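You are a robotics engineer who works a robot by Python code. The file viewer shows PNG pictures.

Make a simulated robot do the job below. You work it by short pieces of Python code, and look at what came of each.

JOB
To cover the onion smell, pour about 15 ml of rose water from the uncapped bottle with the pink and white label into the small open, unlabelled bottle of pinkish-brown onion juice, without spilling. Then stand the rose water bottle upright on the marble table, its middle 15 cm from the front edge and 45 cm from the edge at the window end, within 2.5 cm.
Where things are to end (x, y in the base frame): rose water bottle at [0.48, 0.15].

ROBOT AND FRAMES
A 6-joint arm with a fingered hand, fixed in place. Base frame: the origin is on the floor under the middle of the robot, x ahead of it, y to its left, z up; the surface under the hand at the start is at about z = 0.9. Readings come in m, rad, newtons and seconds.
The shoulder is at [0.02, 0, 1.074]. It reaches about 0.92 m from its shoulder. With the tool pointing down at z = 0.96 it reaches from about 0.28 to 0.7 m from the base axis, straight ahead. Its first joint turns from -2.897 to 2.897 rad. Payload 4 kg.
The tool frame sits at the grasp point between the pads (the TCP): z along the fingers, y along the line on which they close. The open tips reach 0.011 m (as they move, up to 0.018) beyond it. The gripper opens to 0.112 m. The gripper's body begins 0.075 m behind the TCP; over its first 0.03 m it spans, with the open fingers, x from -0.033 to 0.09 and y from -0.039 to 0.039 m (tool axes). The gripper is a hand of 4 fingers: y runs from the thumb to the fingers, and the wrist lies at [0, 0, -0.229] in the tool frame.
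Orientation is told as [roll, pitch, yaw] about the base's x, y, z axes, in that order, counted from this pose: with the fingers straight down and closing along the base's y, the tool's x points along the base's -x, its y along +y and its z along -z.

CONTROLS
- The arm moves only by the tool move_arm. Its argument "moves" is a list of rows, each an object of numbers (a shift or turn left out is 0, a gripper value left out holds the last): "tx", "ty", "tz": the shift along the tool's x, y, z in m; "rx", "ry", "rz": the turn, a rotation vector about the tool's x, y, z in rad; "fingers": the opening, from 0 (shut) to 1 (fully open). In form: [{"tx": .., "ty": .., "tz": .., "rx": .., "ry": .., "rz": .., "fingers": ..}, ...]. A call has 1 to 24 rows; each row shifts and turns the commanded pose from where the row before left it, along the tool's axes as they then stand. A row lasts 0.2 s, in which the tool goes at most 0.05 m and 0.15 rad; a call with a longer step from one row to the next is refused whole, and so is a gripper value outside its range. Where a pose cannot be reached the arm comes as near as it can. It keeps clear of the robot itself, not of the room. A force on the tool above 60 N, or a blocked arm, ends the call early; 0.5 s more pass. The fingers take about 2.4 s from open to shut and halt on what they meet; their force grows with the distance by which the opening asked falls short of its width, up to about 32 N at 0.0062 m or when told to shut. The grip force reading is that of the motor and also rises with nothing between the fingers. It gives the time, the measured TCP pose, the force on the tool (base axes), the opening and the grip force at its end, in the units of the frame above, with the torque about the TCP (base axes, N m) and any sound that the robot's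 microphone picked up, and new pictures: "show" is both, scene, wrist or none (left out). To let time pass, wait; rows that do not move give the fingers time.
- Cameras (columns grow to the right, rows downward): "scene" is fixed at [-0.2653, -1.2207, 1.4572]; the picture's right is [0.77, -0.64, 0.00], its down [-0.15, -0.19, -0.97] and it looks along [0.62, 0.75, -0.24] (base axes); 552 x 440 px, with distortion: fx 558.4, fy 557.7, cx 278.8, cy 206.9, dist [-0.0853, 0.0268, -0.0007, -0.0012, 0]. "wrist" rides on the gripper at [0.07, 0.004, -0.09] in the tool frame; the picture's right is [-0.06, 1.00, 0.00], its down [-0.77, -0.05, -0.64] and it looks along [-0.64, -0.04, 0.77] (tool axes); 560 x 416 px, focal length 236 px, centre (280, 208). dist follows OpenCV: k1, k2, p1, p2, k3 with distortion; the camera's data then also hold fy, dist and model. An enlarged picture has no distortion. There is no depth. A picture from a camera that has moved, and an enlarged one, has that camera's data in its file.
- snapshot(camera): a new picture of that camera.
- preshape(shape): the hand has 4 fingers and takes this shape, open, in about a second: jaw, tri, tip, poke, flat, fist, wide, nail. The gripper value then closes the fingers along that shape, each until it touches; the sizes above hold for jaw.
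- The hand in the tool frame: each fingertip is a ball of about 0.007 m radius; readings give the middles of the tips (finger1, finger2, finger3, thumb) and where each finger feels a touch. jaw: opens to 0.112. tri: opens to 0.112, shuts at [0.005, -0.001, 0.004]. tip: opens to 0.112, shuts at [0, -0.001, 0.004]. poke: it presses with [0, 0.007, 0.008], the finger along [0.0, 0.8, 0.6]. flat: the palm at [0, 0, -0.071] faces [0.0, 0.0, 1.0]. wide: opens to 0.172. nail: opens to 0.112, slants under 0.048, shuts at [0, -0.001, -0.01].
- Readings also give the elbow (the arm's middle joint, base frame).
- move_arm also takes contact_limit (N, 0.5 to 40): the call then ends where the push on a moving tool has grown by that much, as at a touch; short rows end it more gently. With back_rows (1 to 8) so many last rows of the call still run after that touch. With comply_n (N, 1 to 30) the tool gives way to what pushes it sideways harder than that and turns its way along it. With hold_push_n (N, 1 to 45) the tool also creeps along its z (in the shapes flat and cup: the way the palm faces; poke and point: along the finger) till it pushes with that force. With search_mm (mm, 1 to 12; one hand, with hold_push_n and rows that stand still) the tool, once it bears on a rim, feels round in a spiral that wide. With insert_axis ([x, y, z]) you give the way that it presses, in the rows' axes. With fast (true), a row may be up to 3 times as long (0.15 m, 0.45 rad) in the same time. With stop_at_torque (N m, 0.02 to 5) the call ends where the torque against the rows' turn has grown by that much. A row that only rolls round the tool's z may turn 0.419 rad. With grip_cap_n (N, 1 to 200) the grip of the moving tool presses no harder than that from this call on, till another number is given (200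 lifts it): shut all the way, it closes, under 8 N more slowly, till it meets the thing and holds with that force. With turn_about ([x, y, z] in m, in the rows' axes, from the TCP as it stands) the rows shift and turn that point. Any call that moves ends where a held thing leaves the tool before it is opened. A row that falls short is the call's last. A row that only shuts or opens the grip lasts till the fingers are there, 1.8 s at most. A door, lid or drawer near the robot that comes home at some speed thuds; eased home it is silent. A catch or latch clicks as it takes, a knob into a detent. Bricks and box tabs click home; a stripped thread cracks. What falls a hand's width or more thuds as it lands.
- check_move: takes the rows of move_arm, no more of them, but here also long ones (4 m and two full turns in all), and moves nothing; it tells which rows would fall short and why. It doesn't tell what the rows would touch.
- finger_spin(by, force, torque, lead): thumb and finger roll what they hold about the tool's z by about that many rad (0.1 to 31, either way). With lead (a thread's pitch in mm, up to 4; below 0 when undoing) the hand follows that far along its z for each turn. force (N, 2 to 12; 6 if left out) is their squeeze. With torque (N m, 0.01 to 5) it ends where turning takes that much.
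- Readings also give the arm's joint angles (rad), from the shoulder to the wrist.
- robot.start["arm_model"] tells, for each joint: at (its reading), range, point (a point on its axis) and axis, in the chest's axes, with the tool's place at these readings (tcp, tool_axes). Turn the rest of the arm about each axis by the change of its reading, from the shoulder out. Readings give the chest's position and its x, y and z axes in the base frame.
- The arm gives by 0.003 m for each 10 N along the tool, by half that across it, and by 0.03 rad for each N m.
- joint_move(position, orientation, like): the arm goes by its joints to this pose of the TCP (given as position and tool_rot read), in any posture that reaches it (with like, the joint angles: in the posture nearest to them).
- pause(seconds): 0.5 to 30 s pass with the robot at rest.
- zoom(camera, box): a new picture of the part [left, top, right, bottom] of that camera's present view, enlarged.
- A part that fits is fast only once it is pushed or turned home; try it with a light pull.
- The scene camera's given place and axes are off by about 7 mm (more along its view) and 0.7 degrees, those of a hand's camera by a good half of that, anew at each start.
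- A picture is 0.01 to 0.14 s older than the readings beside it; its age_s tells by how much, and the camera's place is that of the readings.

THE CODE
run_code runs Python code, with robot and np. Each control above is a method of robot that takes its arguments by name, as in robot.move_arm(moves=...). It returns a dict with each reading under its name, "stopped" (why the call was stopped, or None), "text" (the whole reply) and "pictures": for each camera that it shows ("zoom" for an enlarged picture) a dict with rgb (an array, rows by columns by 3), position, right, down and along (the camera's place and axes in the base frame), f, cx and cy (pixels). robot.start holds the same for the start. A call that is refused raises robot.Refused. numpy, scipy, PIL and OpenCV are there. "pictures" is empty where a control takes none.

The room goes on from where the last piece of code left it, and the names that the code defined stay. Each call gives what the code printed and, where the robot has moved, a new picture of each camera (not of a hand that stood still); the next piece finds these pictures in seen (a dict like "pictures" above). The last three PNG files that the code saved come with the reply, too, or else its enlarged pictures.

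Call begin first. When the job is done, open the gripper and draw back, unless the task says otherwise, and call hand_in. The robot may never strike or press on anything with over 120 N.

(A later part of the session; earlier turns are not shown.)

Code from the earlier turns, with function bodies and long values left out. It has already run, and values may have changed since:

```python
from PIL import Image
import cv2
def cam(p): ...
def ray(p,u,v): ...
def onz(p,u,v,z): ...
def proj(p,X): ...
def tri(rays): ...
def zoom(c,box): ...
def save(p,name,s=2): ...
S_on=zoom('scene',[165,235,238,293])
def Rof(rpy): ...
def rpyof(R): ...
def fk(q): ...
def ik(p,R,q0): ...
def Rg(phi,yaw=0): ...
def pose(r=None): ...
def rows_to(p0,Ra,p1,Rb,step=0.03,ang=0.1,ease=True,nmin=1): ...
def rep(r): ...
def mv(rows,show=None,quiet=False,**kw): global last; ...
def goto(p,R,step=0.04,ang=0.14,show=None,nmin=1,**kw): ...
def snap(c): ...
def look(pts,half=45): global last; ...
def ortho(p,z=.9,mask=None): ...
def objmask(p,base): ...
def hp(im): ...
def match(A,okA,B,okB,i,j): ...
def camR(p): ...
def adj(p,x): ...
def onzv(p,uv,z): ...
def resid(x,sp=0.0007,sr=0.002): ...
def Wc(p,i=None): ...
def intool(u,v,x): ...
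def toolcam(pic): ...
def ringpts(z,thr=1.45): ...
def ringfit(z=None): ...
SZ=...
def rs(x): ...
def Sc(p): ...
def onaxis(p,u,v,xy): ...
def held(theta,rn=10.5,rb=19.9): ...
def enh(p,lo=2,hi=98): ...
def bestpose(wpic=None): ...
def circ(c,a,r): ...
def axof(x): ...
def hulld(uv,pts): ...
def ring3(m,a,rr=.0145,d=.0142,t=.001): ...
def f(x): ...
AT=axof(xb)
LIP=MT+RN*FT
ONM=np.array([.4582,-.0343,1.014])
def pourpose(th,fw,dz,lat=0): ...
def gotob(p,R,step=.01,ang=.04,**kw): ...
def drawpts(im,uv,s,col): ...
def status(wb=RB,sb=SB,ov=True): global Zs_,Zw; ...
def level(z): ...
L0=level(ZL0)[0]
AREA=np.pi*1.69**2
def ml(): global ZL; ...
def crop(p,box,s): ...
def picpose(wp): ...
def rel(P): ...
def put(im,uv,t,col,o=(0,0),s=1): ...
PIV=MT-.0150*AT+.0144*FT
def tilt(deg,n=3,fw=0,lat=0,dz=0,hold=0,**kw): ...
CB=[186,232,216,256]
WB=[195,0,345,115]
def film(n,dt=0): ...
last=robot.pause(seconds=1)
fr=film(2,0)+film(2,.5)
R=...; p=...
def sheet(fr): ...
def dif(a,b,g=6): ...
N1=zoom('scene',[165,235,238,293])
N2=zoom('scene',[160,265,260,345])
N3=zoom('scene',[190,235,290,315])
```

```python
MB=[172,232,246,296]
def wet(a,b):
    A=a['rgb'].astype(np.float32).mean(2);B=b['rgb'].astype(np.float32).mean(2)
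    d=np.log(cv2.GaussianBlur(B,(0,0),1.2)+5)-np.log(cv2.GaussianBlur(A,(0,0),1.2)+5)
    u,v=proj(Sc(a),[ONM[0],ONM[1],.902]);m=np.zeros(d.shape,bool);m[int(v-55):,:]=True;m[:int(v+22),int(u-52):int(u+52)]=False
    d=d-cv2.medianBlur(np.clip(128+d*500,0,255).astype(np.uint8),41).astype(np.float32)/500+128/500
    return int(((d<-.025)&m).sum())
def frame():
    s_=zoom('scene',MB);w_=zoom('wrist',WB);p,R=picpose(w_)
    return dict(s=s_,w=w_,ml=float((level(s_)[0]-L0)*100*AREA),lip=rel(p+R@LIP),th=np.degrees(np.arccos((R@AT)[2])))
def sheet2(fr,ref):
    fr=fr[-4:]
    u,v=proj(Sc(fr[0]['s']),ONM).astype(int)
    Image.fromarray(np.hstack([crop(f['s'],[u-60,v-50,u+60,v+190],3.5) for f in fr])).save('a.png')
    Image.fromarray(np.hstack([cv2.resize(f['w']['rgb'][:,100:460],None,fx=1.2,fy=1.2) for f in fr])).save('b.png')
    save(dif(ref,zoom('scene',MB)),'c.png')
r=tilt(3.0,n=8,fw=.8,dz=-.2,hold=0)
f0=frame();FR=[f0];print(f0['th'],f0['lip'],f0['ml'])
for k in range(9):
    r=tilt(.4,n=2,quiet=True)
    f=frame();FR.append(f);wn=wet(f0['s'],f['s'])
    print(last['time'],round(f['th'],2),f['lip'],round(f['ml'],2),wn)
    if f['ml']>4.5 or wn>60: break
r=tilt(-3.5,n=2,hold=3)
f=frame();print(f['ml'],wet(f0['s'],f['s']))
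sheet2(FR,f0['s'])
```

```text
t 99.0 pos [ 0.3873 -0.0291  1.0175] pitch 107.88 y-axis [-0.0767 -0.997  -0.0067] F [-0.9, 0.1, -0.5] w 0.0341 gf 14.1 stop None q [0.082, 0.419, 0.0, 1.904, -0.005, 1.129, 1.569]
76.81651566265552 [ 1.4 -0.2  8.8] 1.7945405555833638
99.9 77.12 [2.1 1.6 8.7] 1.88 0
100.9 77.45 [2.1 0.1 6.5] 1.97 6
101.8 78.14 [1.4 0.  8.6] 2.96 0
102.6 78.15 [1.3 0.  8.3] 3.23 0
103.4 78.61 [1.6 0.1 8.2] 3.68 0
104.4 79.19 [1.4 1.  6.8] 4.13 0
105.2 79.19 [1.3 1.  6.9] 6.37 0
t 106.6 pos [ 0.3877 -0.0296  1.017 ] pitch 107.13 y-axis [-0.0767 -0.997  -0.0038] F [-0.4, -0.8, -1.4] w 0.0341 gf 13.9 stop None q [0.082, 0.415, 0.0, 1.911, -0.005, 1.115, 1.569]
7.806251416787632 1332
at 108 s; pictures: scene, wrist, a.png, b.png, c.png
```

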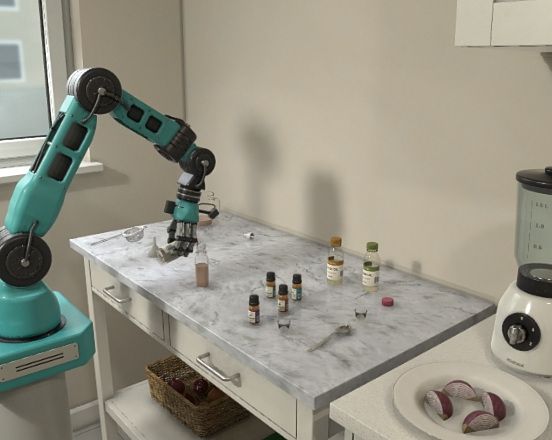

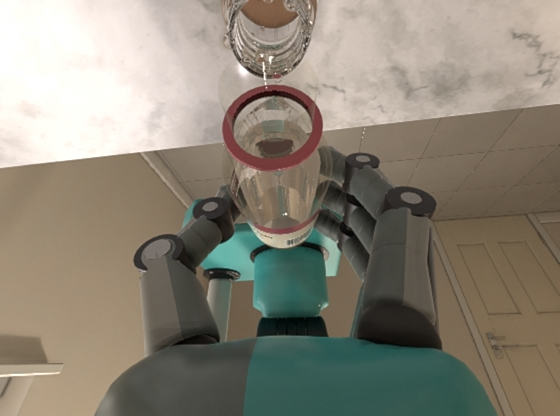

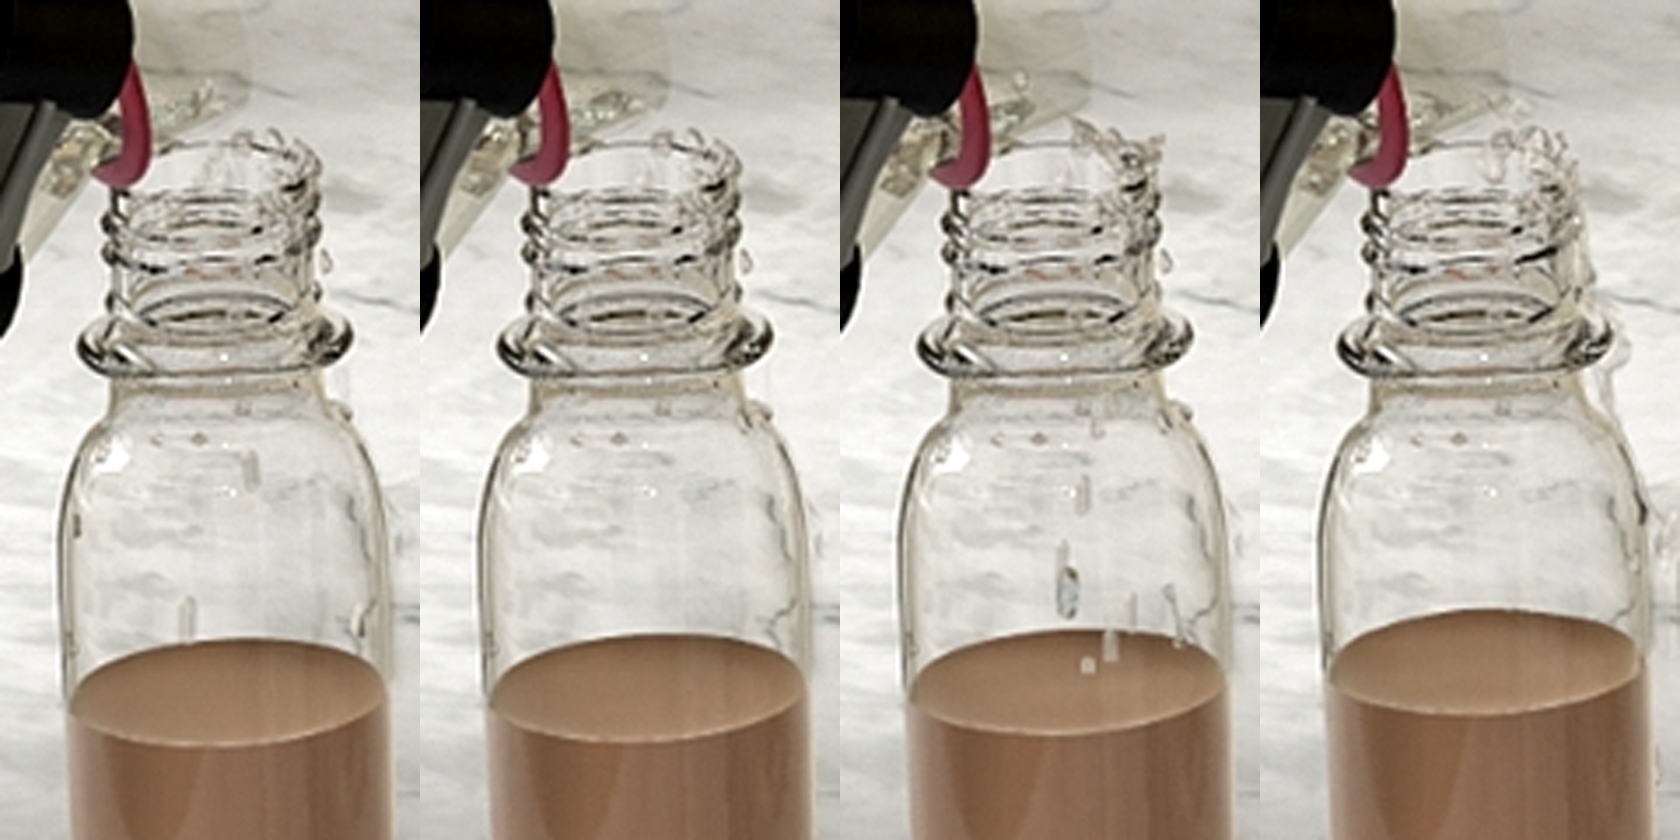

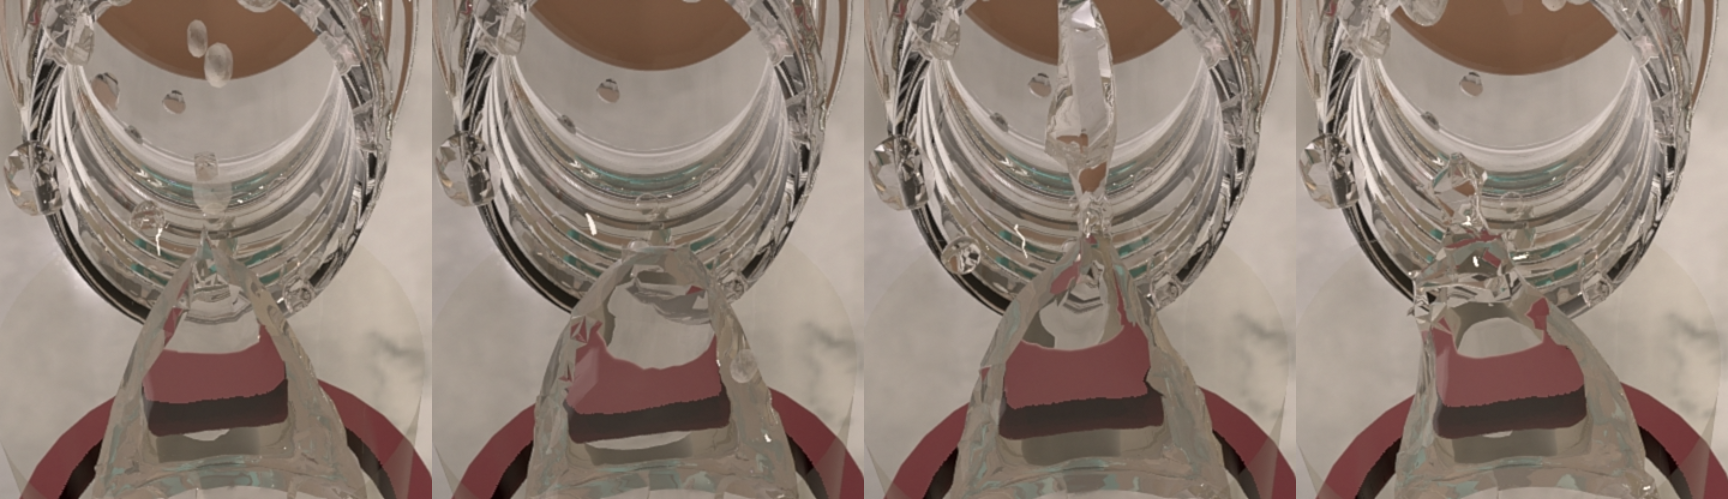

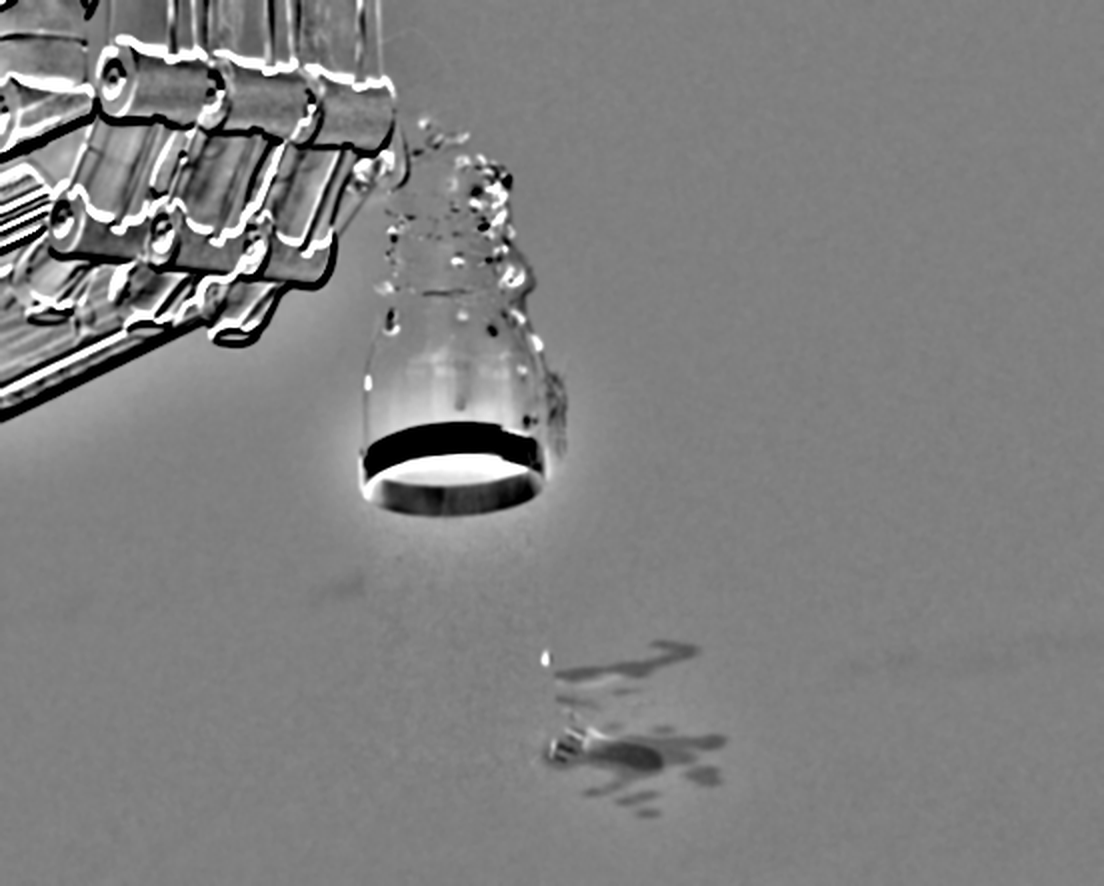

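```python
r=tilt(0,n=6,fw=-3.3,hold=2)
r=tilt(1.6,n=8,dz=-1.8,hold=2)
last=robot.pause(seconds=2)
p,R=status(wb=WB,sb=CB,ov=True);print('ring bottom',rel(p+R@PIV),ml(),last['mean force'])
P1=zoom('scene',[195,272,233,296]);N1=zoom('scene',[165,235,238,293])
Image.fromarray(np.hstack([enh(P1),np.repeat(dif(S_on,N1)[...,None],3,2)])).resize((1656,664)).save('c.png')
```

```text
t 110.1 pos [ 0.3831 -0.0289  1.017 ] pitch 107.13 y-axis [-0.0767 -0.997  -0.0038] F [-0.8, -0.3, -0.5] w 0.0341 gf 14.3 stop None q [0.084, 0.408, 0.0, 1.922, -0.005, 1.112, 1.567]
t 112.2 pos [ 0.3832 -0.0293  1.015 ] pitch 108.68 y-axis [-0.0752 -0.9972  0.0009] F [-0.2, 0.7, -0.1] w 0.0341 gf 13.8 stop None q [0.08, 0.424, 0.0, 1.906, 0.002, 1.136, 1.566]
tilt 77.60 dir -4.41 lip fw,lat,dz mm [-1.9  0.5  4.8] spread [0.4 0.1 0.4] ring 
ring bottom [-15.9   0.5  -1.3] (7.45, 0.24) [0.08, -0.07, -1.06]
at 114 s; pictures: scene, wrist, a.png, b.png, c.png
```

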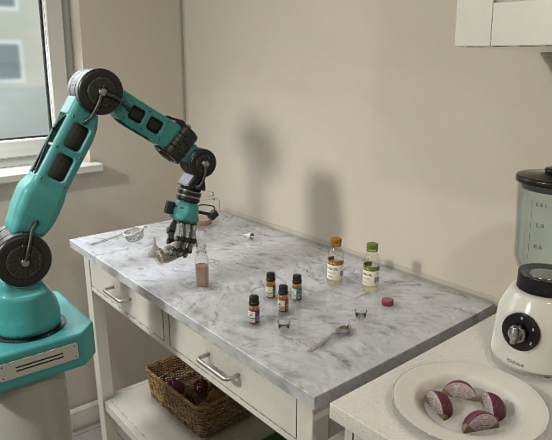

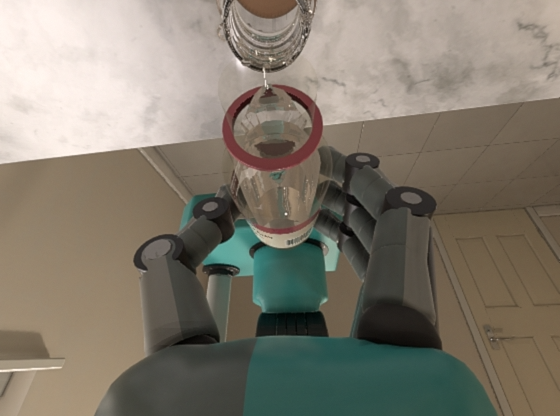

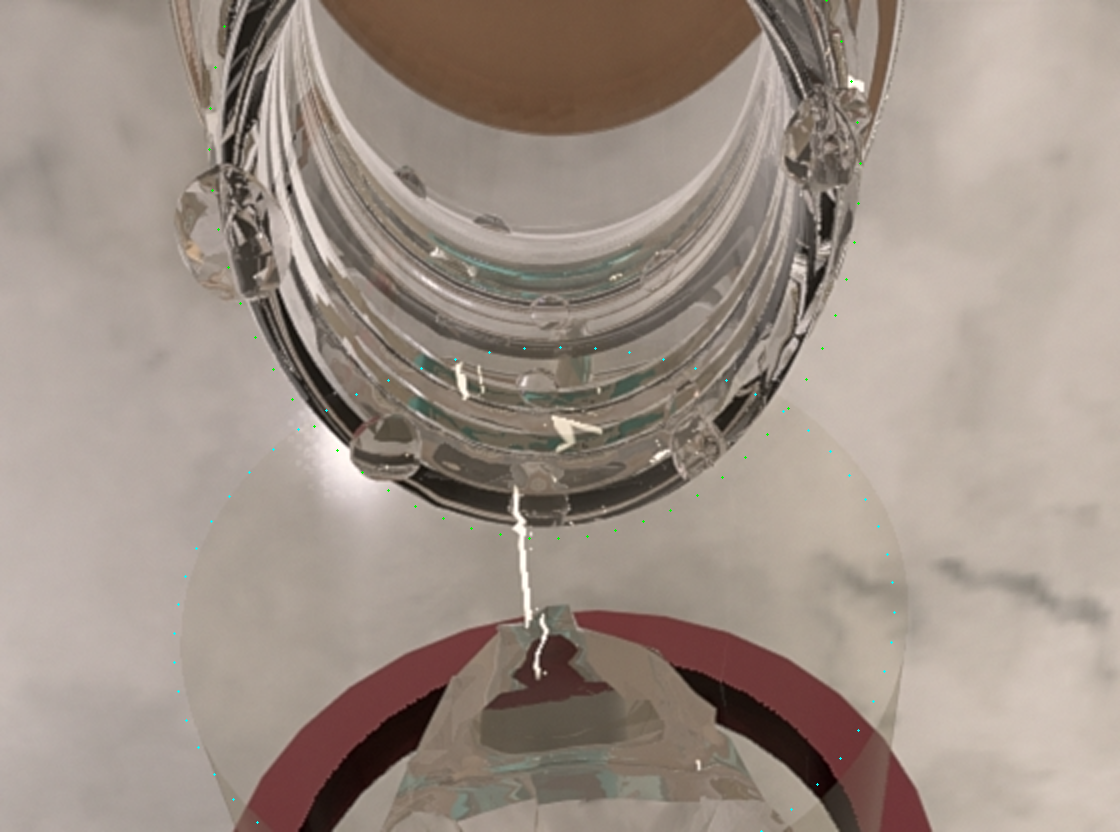

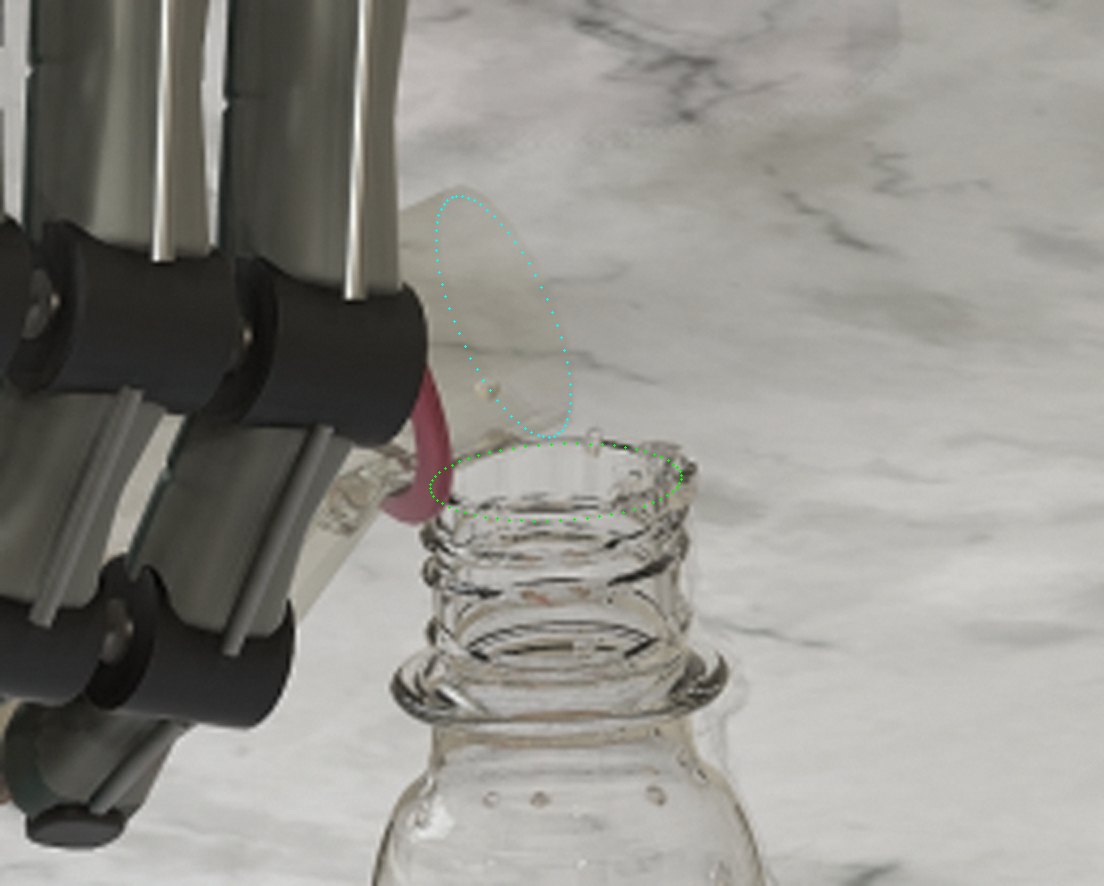

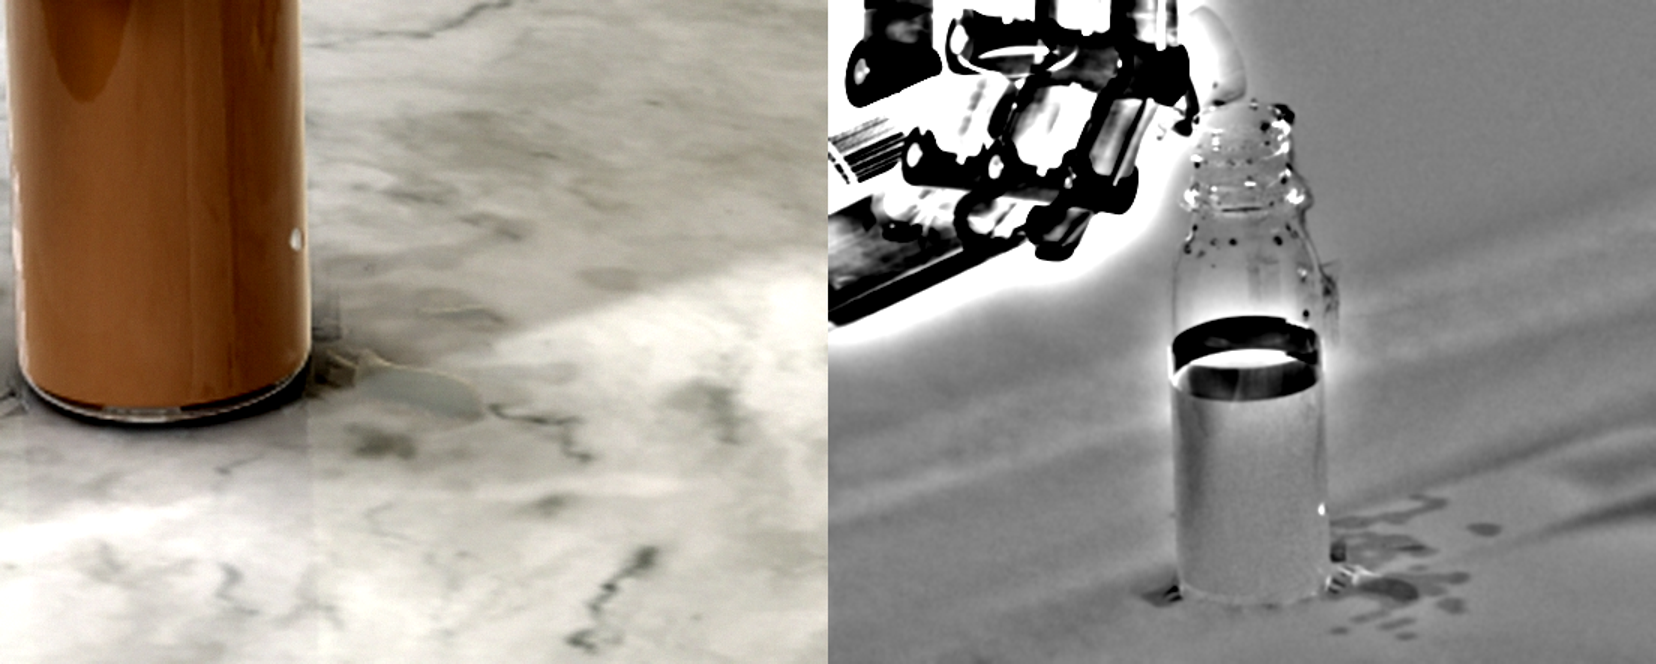

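```python
def ramp(target,step=.13,nmax=30,wmax=40):
    global FR,f0
    f0=frame();FR=[f0];print(f0['th'],f0['lip'],f0['ml'])
    for k in range(nmax):
        f=FR[-1];rate=(f['ml']-FR[-2]['ml']) if len(FR)>1 else 0
        s_=step if rate<.8 else 0
        r=tilt(s_,n=2,quiet=True) if s_ else mv([{}],quiet=True)
        f=frame();FR.append(f);wn=wet(f0['s'],f['s'])
        print(last['time'],s_,round(f['th'],2),f['lip'],round(f['ml'],2),wn)
        if f['ml']>target or wn>wmax: break
    r=tilt(-2.5,n=2,hold=3)
    f=frame();print(f['ml'],wet(f0['s'],f['s']))
    sheet2(FR,f0['s'])
r=tilt(.8,n=6,fw=.2,dz=.2)
ramp(10)
```

```text
t 115.5 pos [ 0.3845 -0.0291  1.0169] pitch 109.25 y-axis [-0.0762 -0.9971  0.0009] F [-0.2, -0.9, -0.8] w 0.0341 gf 13.8 stop None q [0.079, 0.428, 0.0, 1.895, 0.005, 1.154, 1.564]
78.24707408796644 [-0.3  1.3  5.7] 7.357616277891791
116.6 0.13 78.58 [-0.8  0.6  6.2] 7.36 0
117.4 0.13 78.58 [-0.8  0.6  6.2] 7.45 0
118.2 0.13 78.58 [-0.8  0.6  6.2] 7.54 0
118.7 0.13 78.58 [-0.8  0.6  6.2] 7.54 0
119.5 0.13 79.32 [-0.3  0.8  4.9] 8.17 116
t 120.9 pos [ 0.3846 -0.0298  1.016 ] pitch 107.76 y-axis [-0.0773 -0.997  -0.0057] F [0.5, 0.8, -0.6] w 0.0341 gf 13.9 stop None q [0.084, 0.417, 0.0, 1.913, -0.005, 1.121, 1.567]
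8.88297575013765 104
at 122 s; pictures: scene, wrist, a.png, b.png, c.png
```

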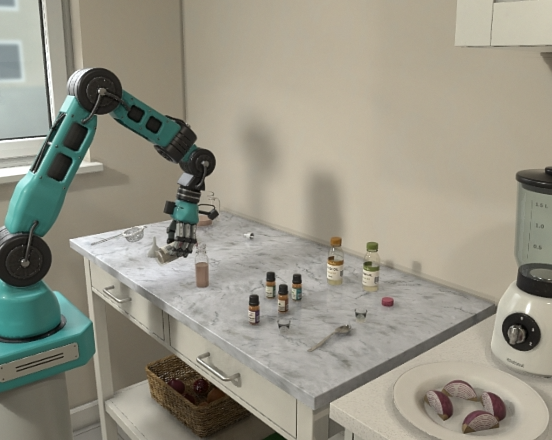

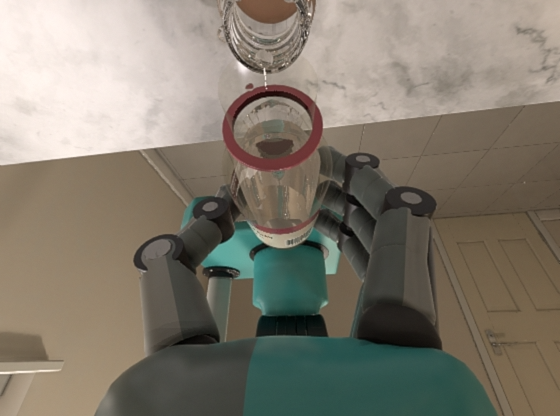

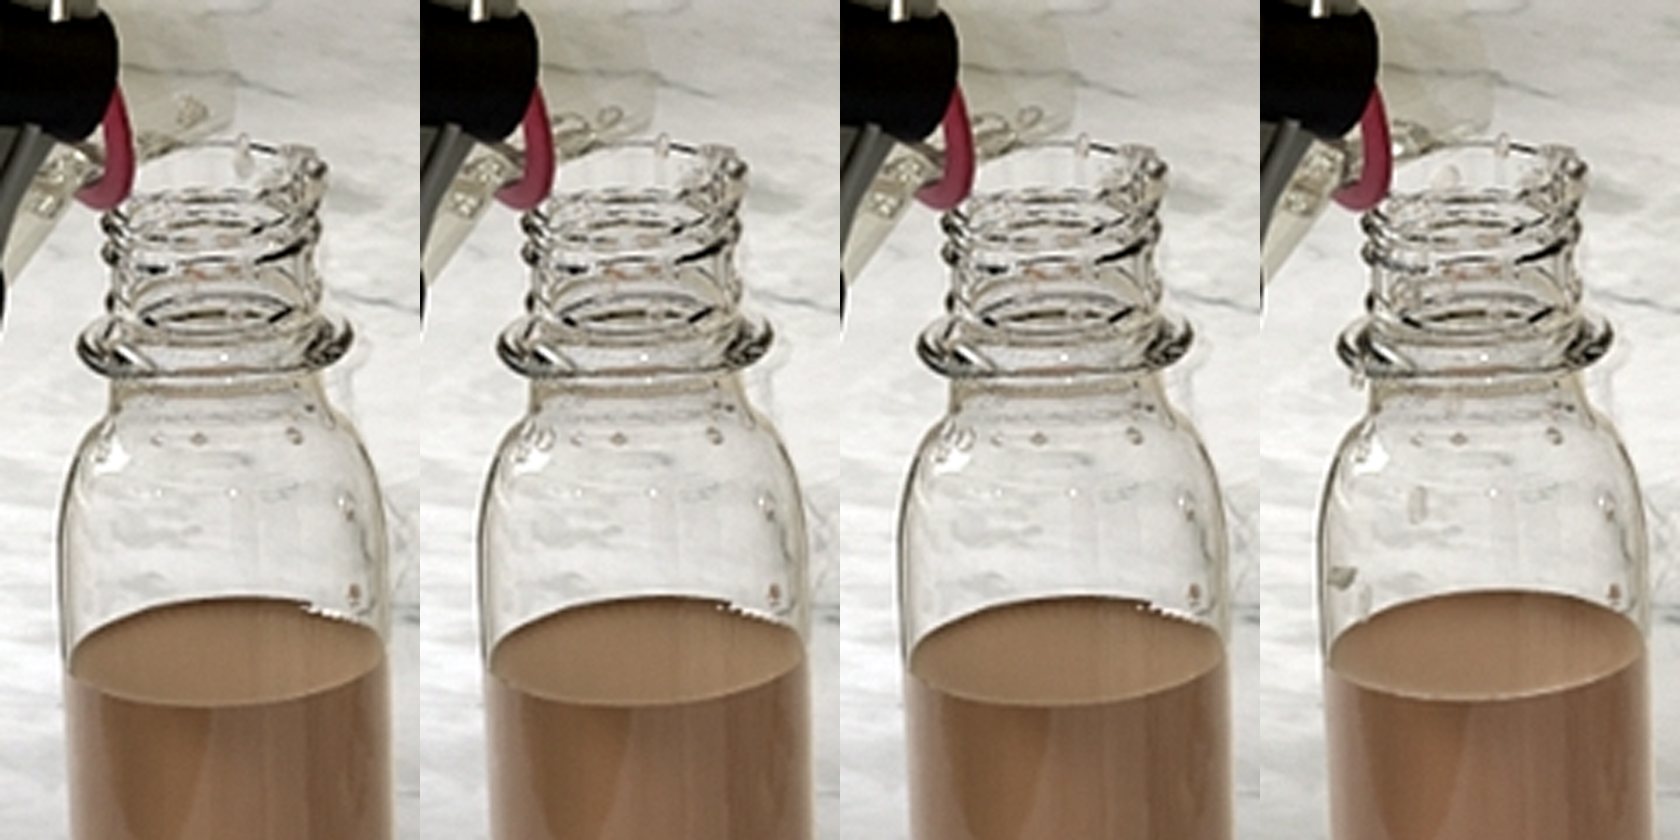

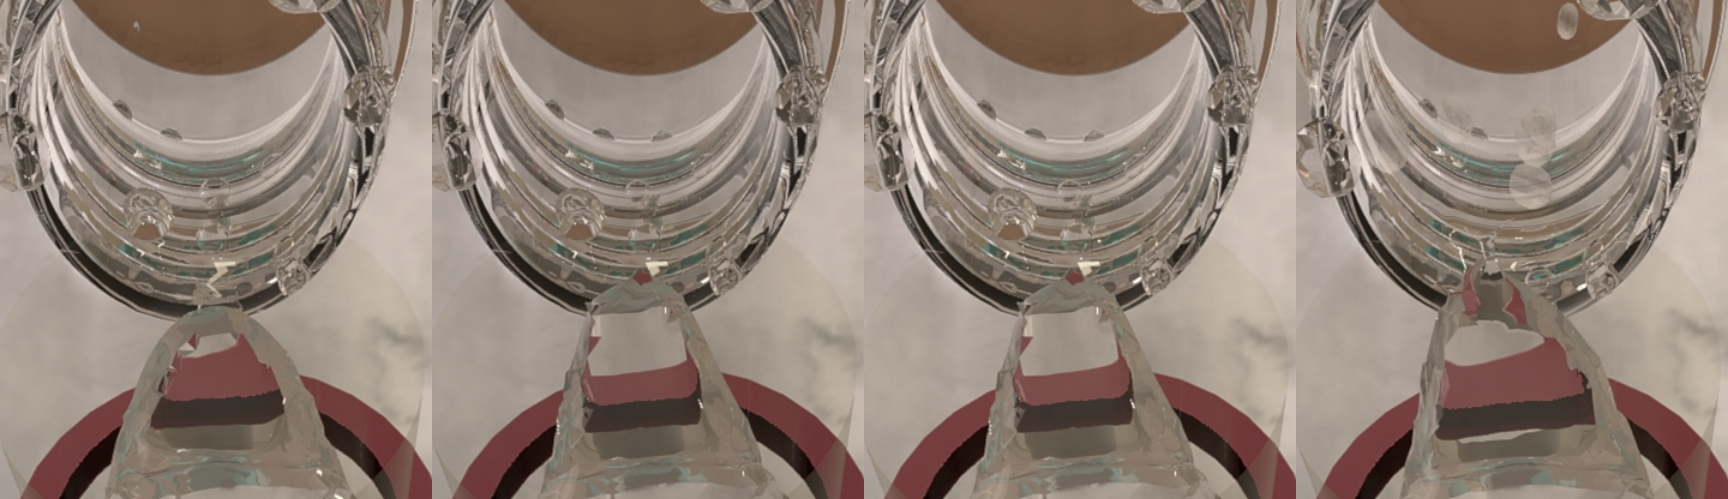

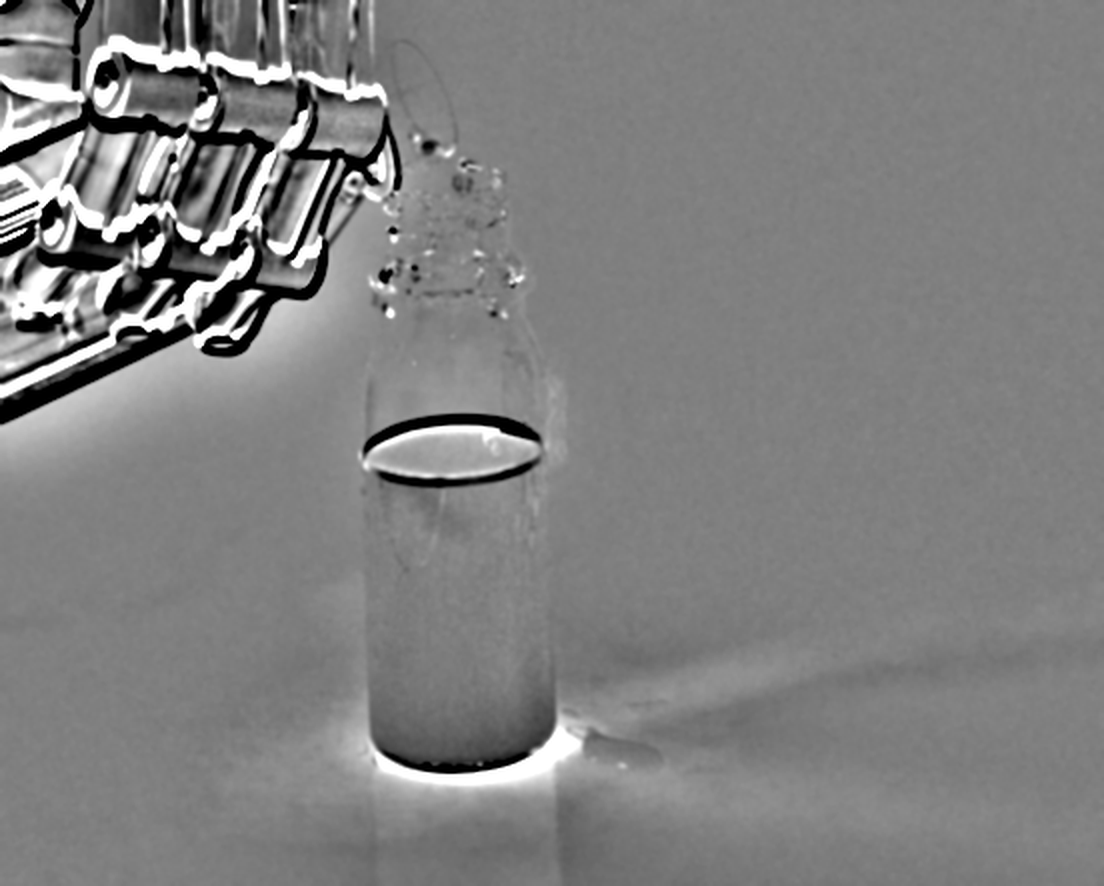

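```python
refs=[f0['s'],FR[-1]['s']]
def steps(target,first,nmax=30,wmax=70):
    global FR,f0
    f0=frame();refs.append(f0['s']);FR=[f0];print(f0['th'],f0['lip'],f0['ml'])
    r=tilt(first,n=8,fw=.2,dz=.3,quiet=True);since=0
    for k in range(nmax):
        f=frame();f['t']=last['time'];FR.append(f);wn=min(wet(q,f['s']) for q in refs[-4:])
        print(last['time'],since,round(f['th'],2),f['lip'],round(f['ml'],2),wn)
        if f['ml']>target or wn>wmax: break
        since+=1
        if since>=3 and FR[-1]['ml']-FR[-2]['ml']<.3 and FR[-1]['ml']-FR[-3]['ml']<.8:
            r=tilt(.45,n=3,quiet=True);since=0
        else: r=mv([{},{}],quiet=True)
    r=tilt(-2.5,n=2,hold=3)
    f=frame();print(f['ml'],min(wet(q,f['s']) for q in refs[-4:]))
    sheet2(FR,f0['s'])
steps(11.8,2.4)
```

```text
76.80488103233841 [-1.5 -0.2  7.4] 8.793248722358483
123.4 0 79.02 [-1.8  0.5  6.6] 8.52 0
124.3 1 78.98 [-1.8  0.5  6.7] 8.43 0
125.0 2 78.98 [-1.8  0.5  6.6] 8.43 0
125.7 0 79.25 [-1.   1.   6.3] 8.43 56
126.5 1 79.24 [-1.   1.1  6.4] 9.24 66
127.4 2 79.24 [-1.   1.   6.4] 9.51 65
128.2 3 79.24 [-1.   1.   6.4] 9.51 66
129.0 0 80.01 [-1.7  1.4  4.2] 9.51 56
129.9 1 80.02 [-1.8  1.4  4.2] 10.05 61
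130.8 2 80.02 [-1.8  1.4  4.2] 10.59 63
131.7 3 80.02 [-1.8  1.4  4.2] 11.4 60
132.6 4 80.01 [-1.8  1.4  4.2] 11.84 62
t 134.1 pos [ 0.3844 -0.0289  1.0156] pitch 108.45 y-axis [-0.0809 -0.9967  0.0047] F [-0.1, 0.1, -1.2] w 0.0341 gf 13.8 stop None q [0.079, 0.422, 0.0, 1.908, 0.002, 1.133, 1.574]
12.38232983352521 67
at 134 s; pictures: scene, wrist, a.png, b.png, c.png
```

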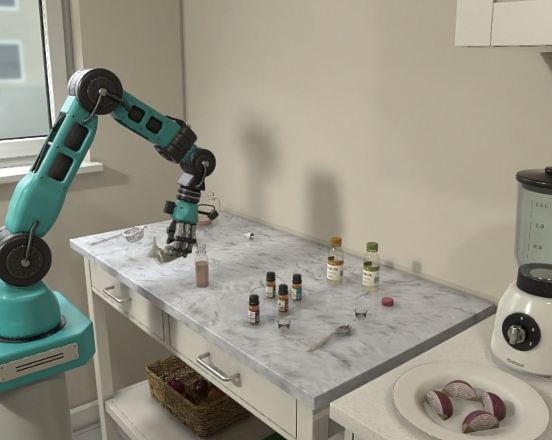

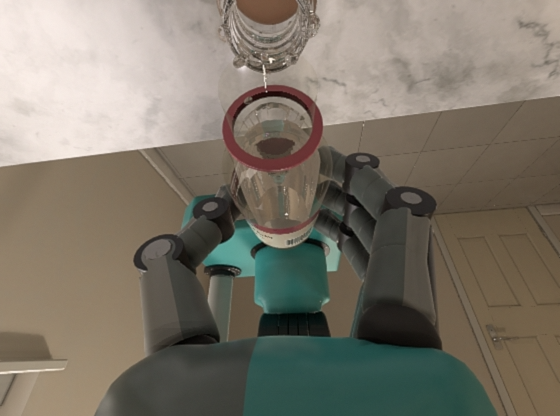

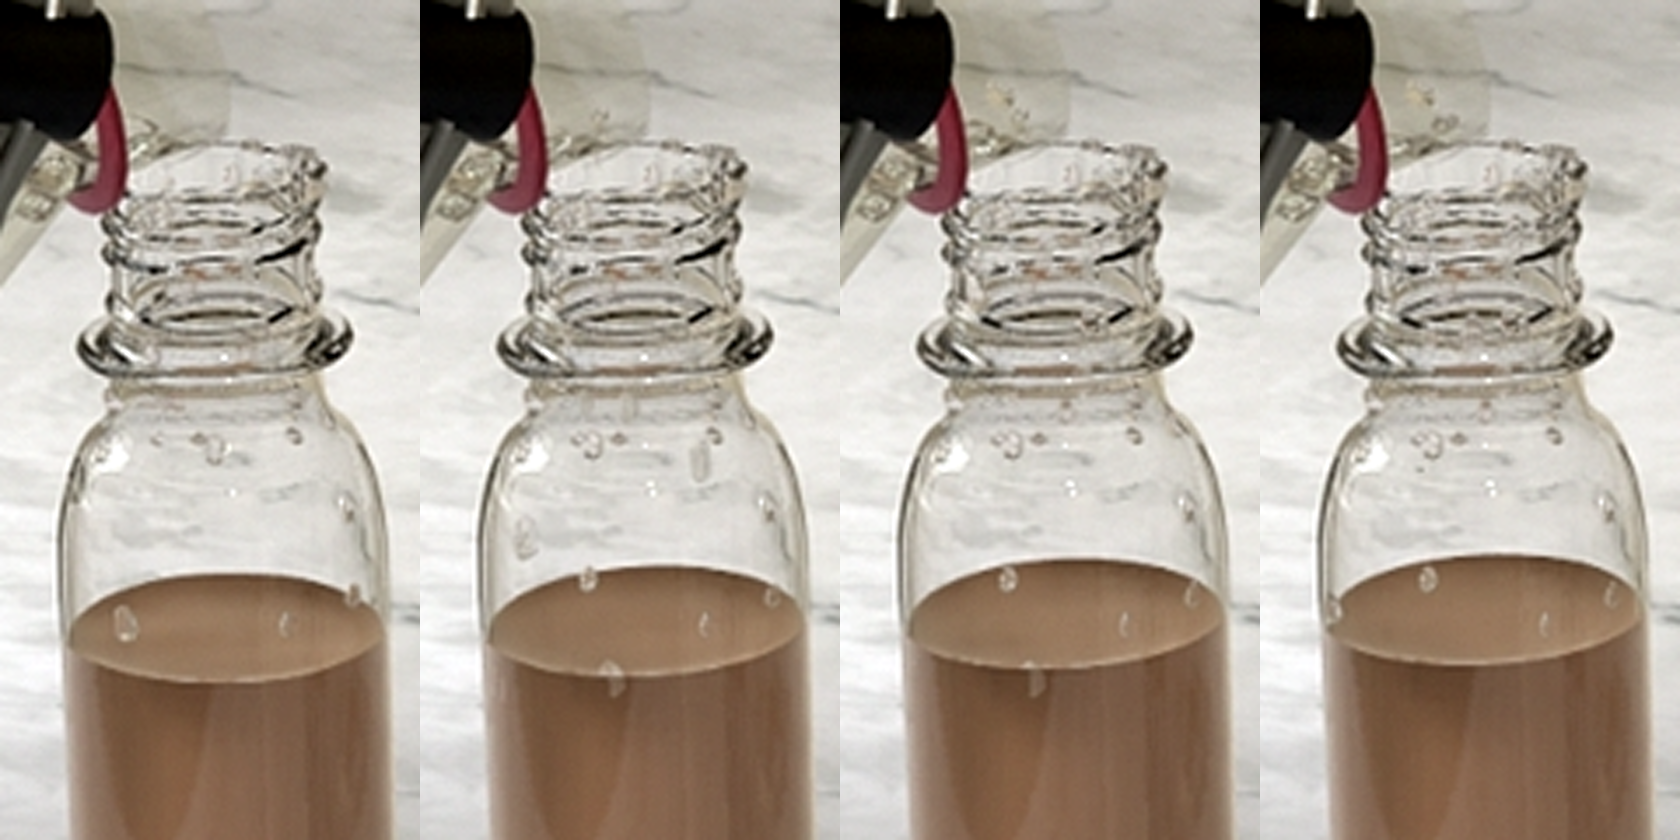

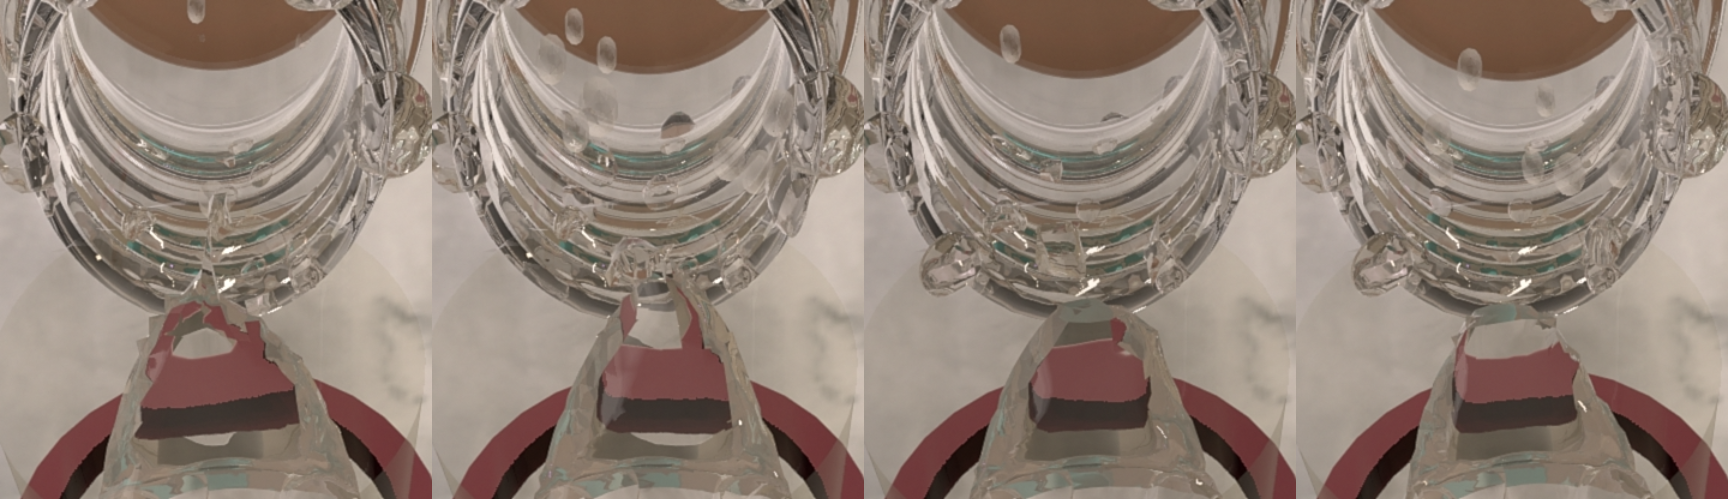

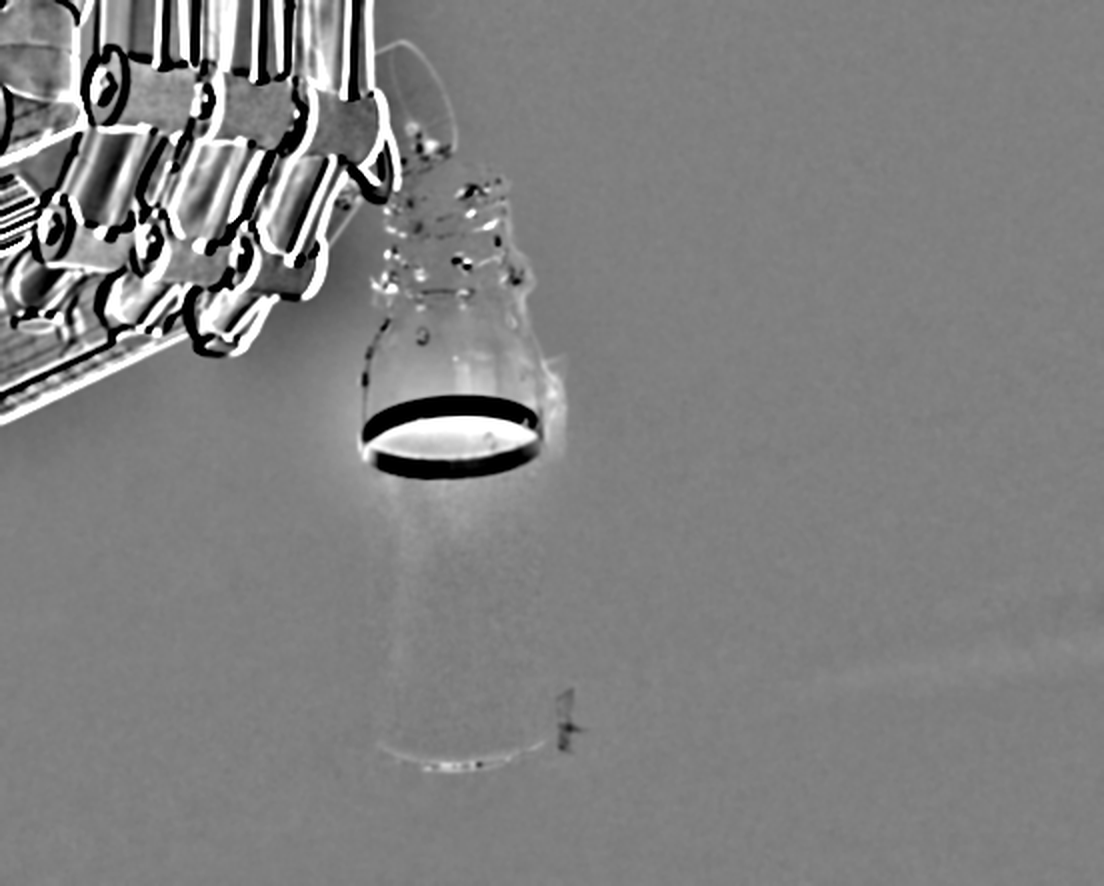

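```python
r=tilt(0,n=2,dz=1.2,hold=1)
r=tilt(1.2,n=8,fw=1.8,lat=-.4,hold=2)
last=robot.pause(seconds=2)
p,R=status(wb=WB,sb=CB,ov=True);print('ring bottom',rel(p+R@PIV),ml(),last['mean force'])
N1=zoom('scene',[165,235,238,293]);save(dif(S_on,N1),'c.png')
```

```text
t 135.2 pos [ 0.3839 -0.0291  1.017 ] pitch 108.51 y-axis [-0.0825 -0.9966  0.0028] F [0.0, -0.3, -0.8] w 0.0341 gf 14.4 stop None q [0.079, 0.421, 0.0, 1.906, 0.002, 1.138, 1.574]
t 137.3 pos [ 0.3874 -0.0288  1.0186] pitch 109.60 y-axis [-0.0832 -0.9965 -0.0019] F [-0.2, 0.3, -1.3] w 0.0341 gf 13.7 stop None q [0.08, 0.433, 0.0, 1.883, -0.002, 1.168, 1.576]
tilt 78.60 dir -4.85 lip fw,lat,dz mm [0.9 1.  6.8] spread [0.7 0.4 0.2] ring 
ring bottom [-13.2   1.1   0.8] (11.75, 0.24) [-0.03, 0.06, -1.22]
at 139 s; pictures: scene, wrist, a.png, b.png, c.png
```

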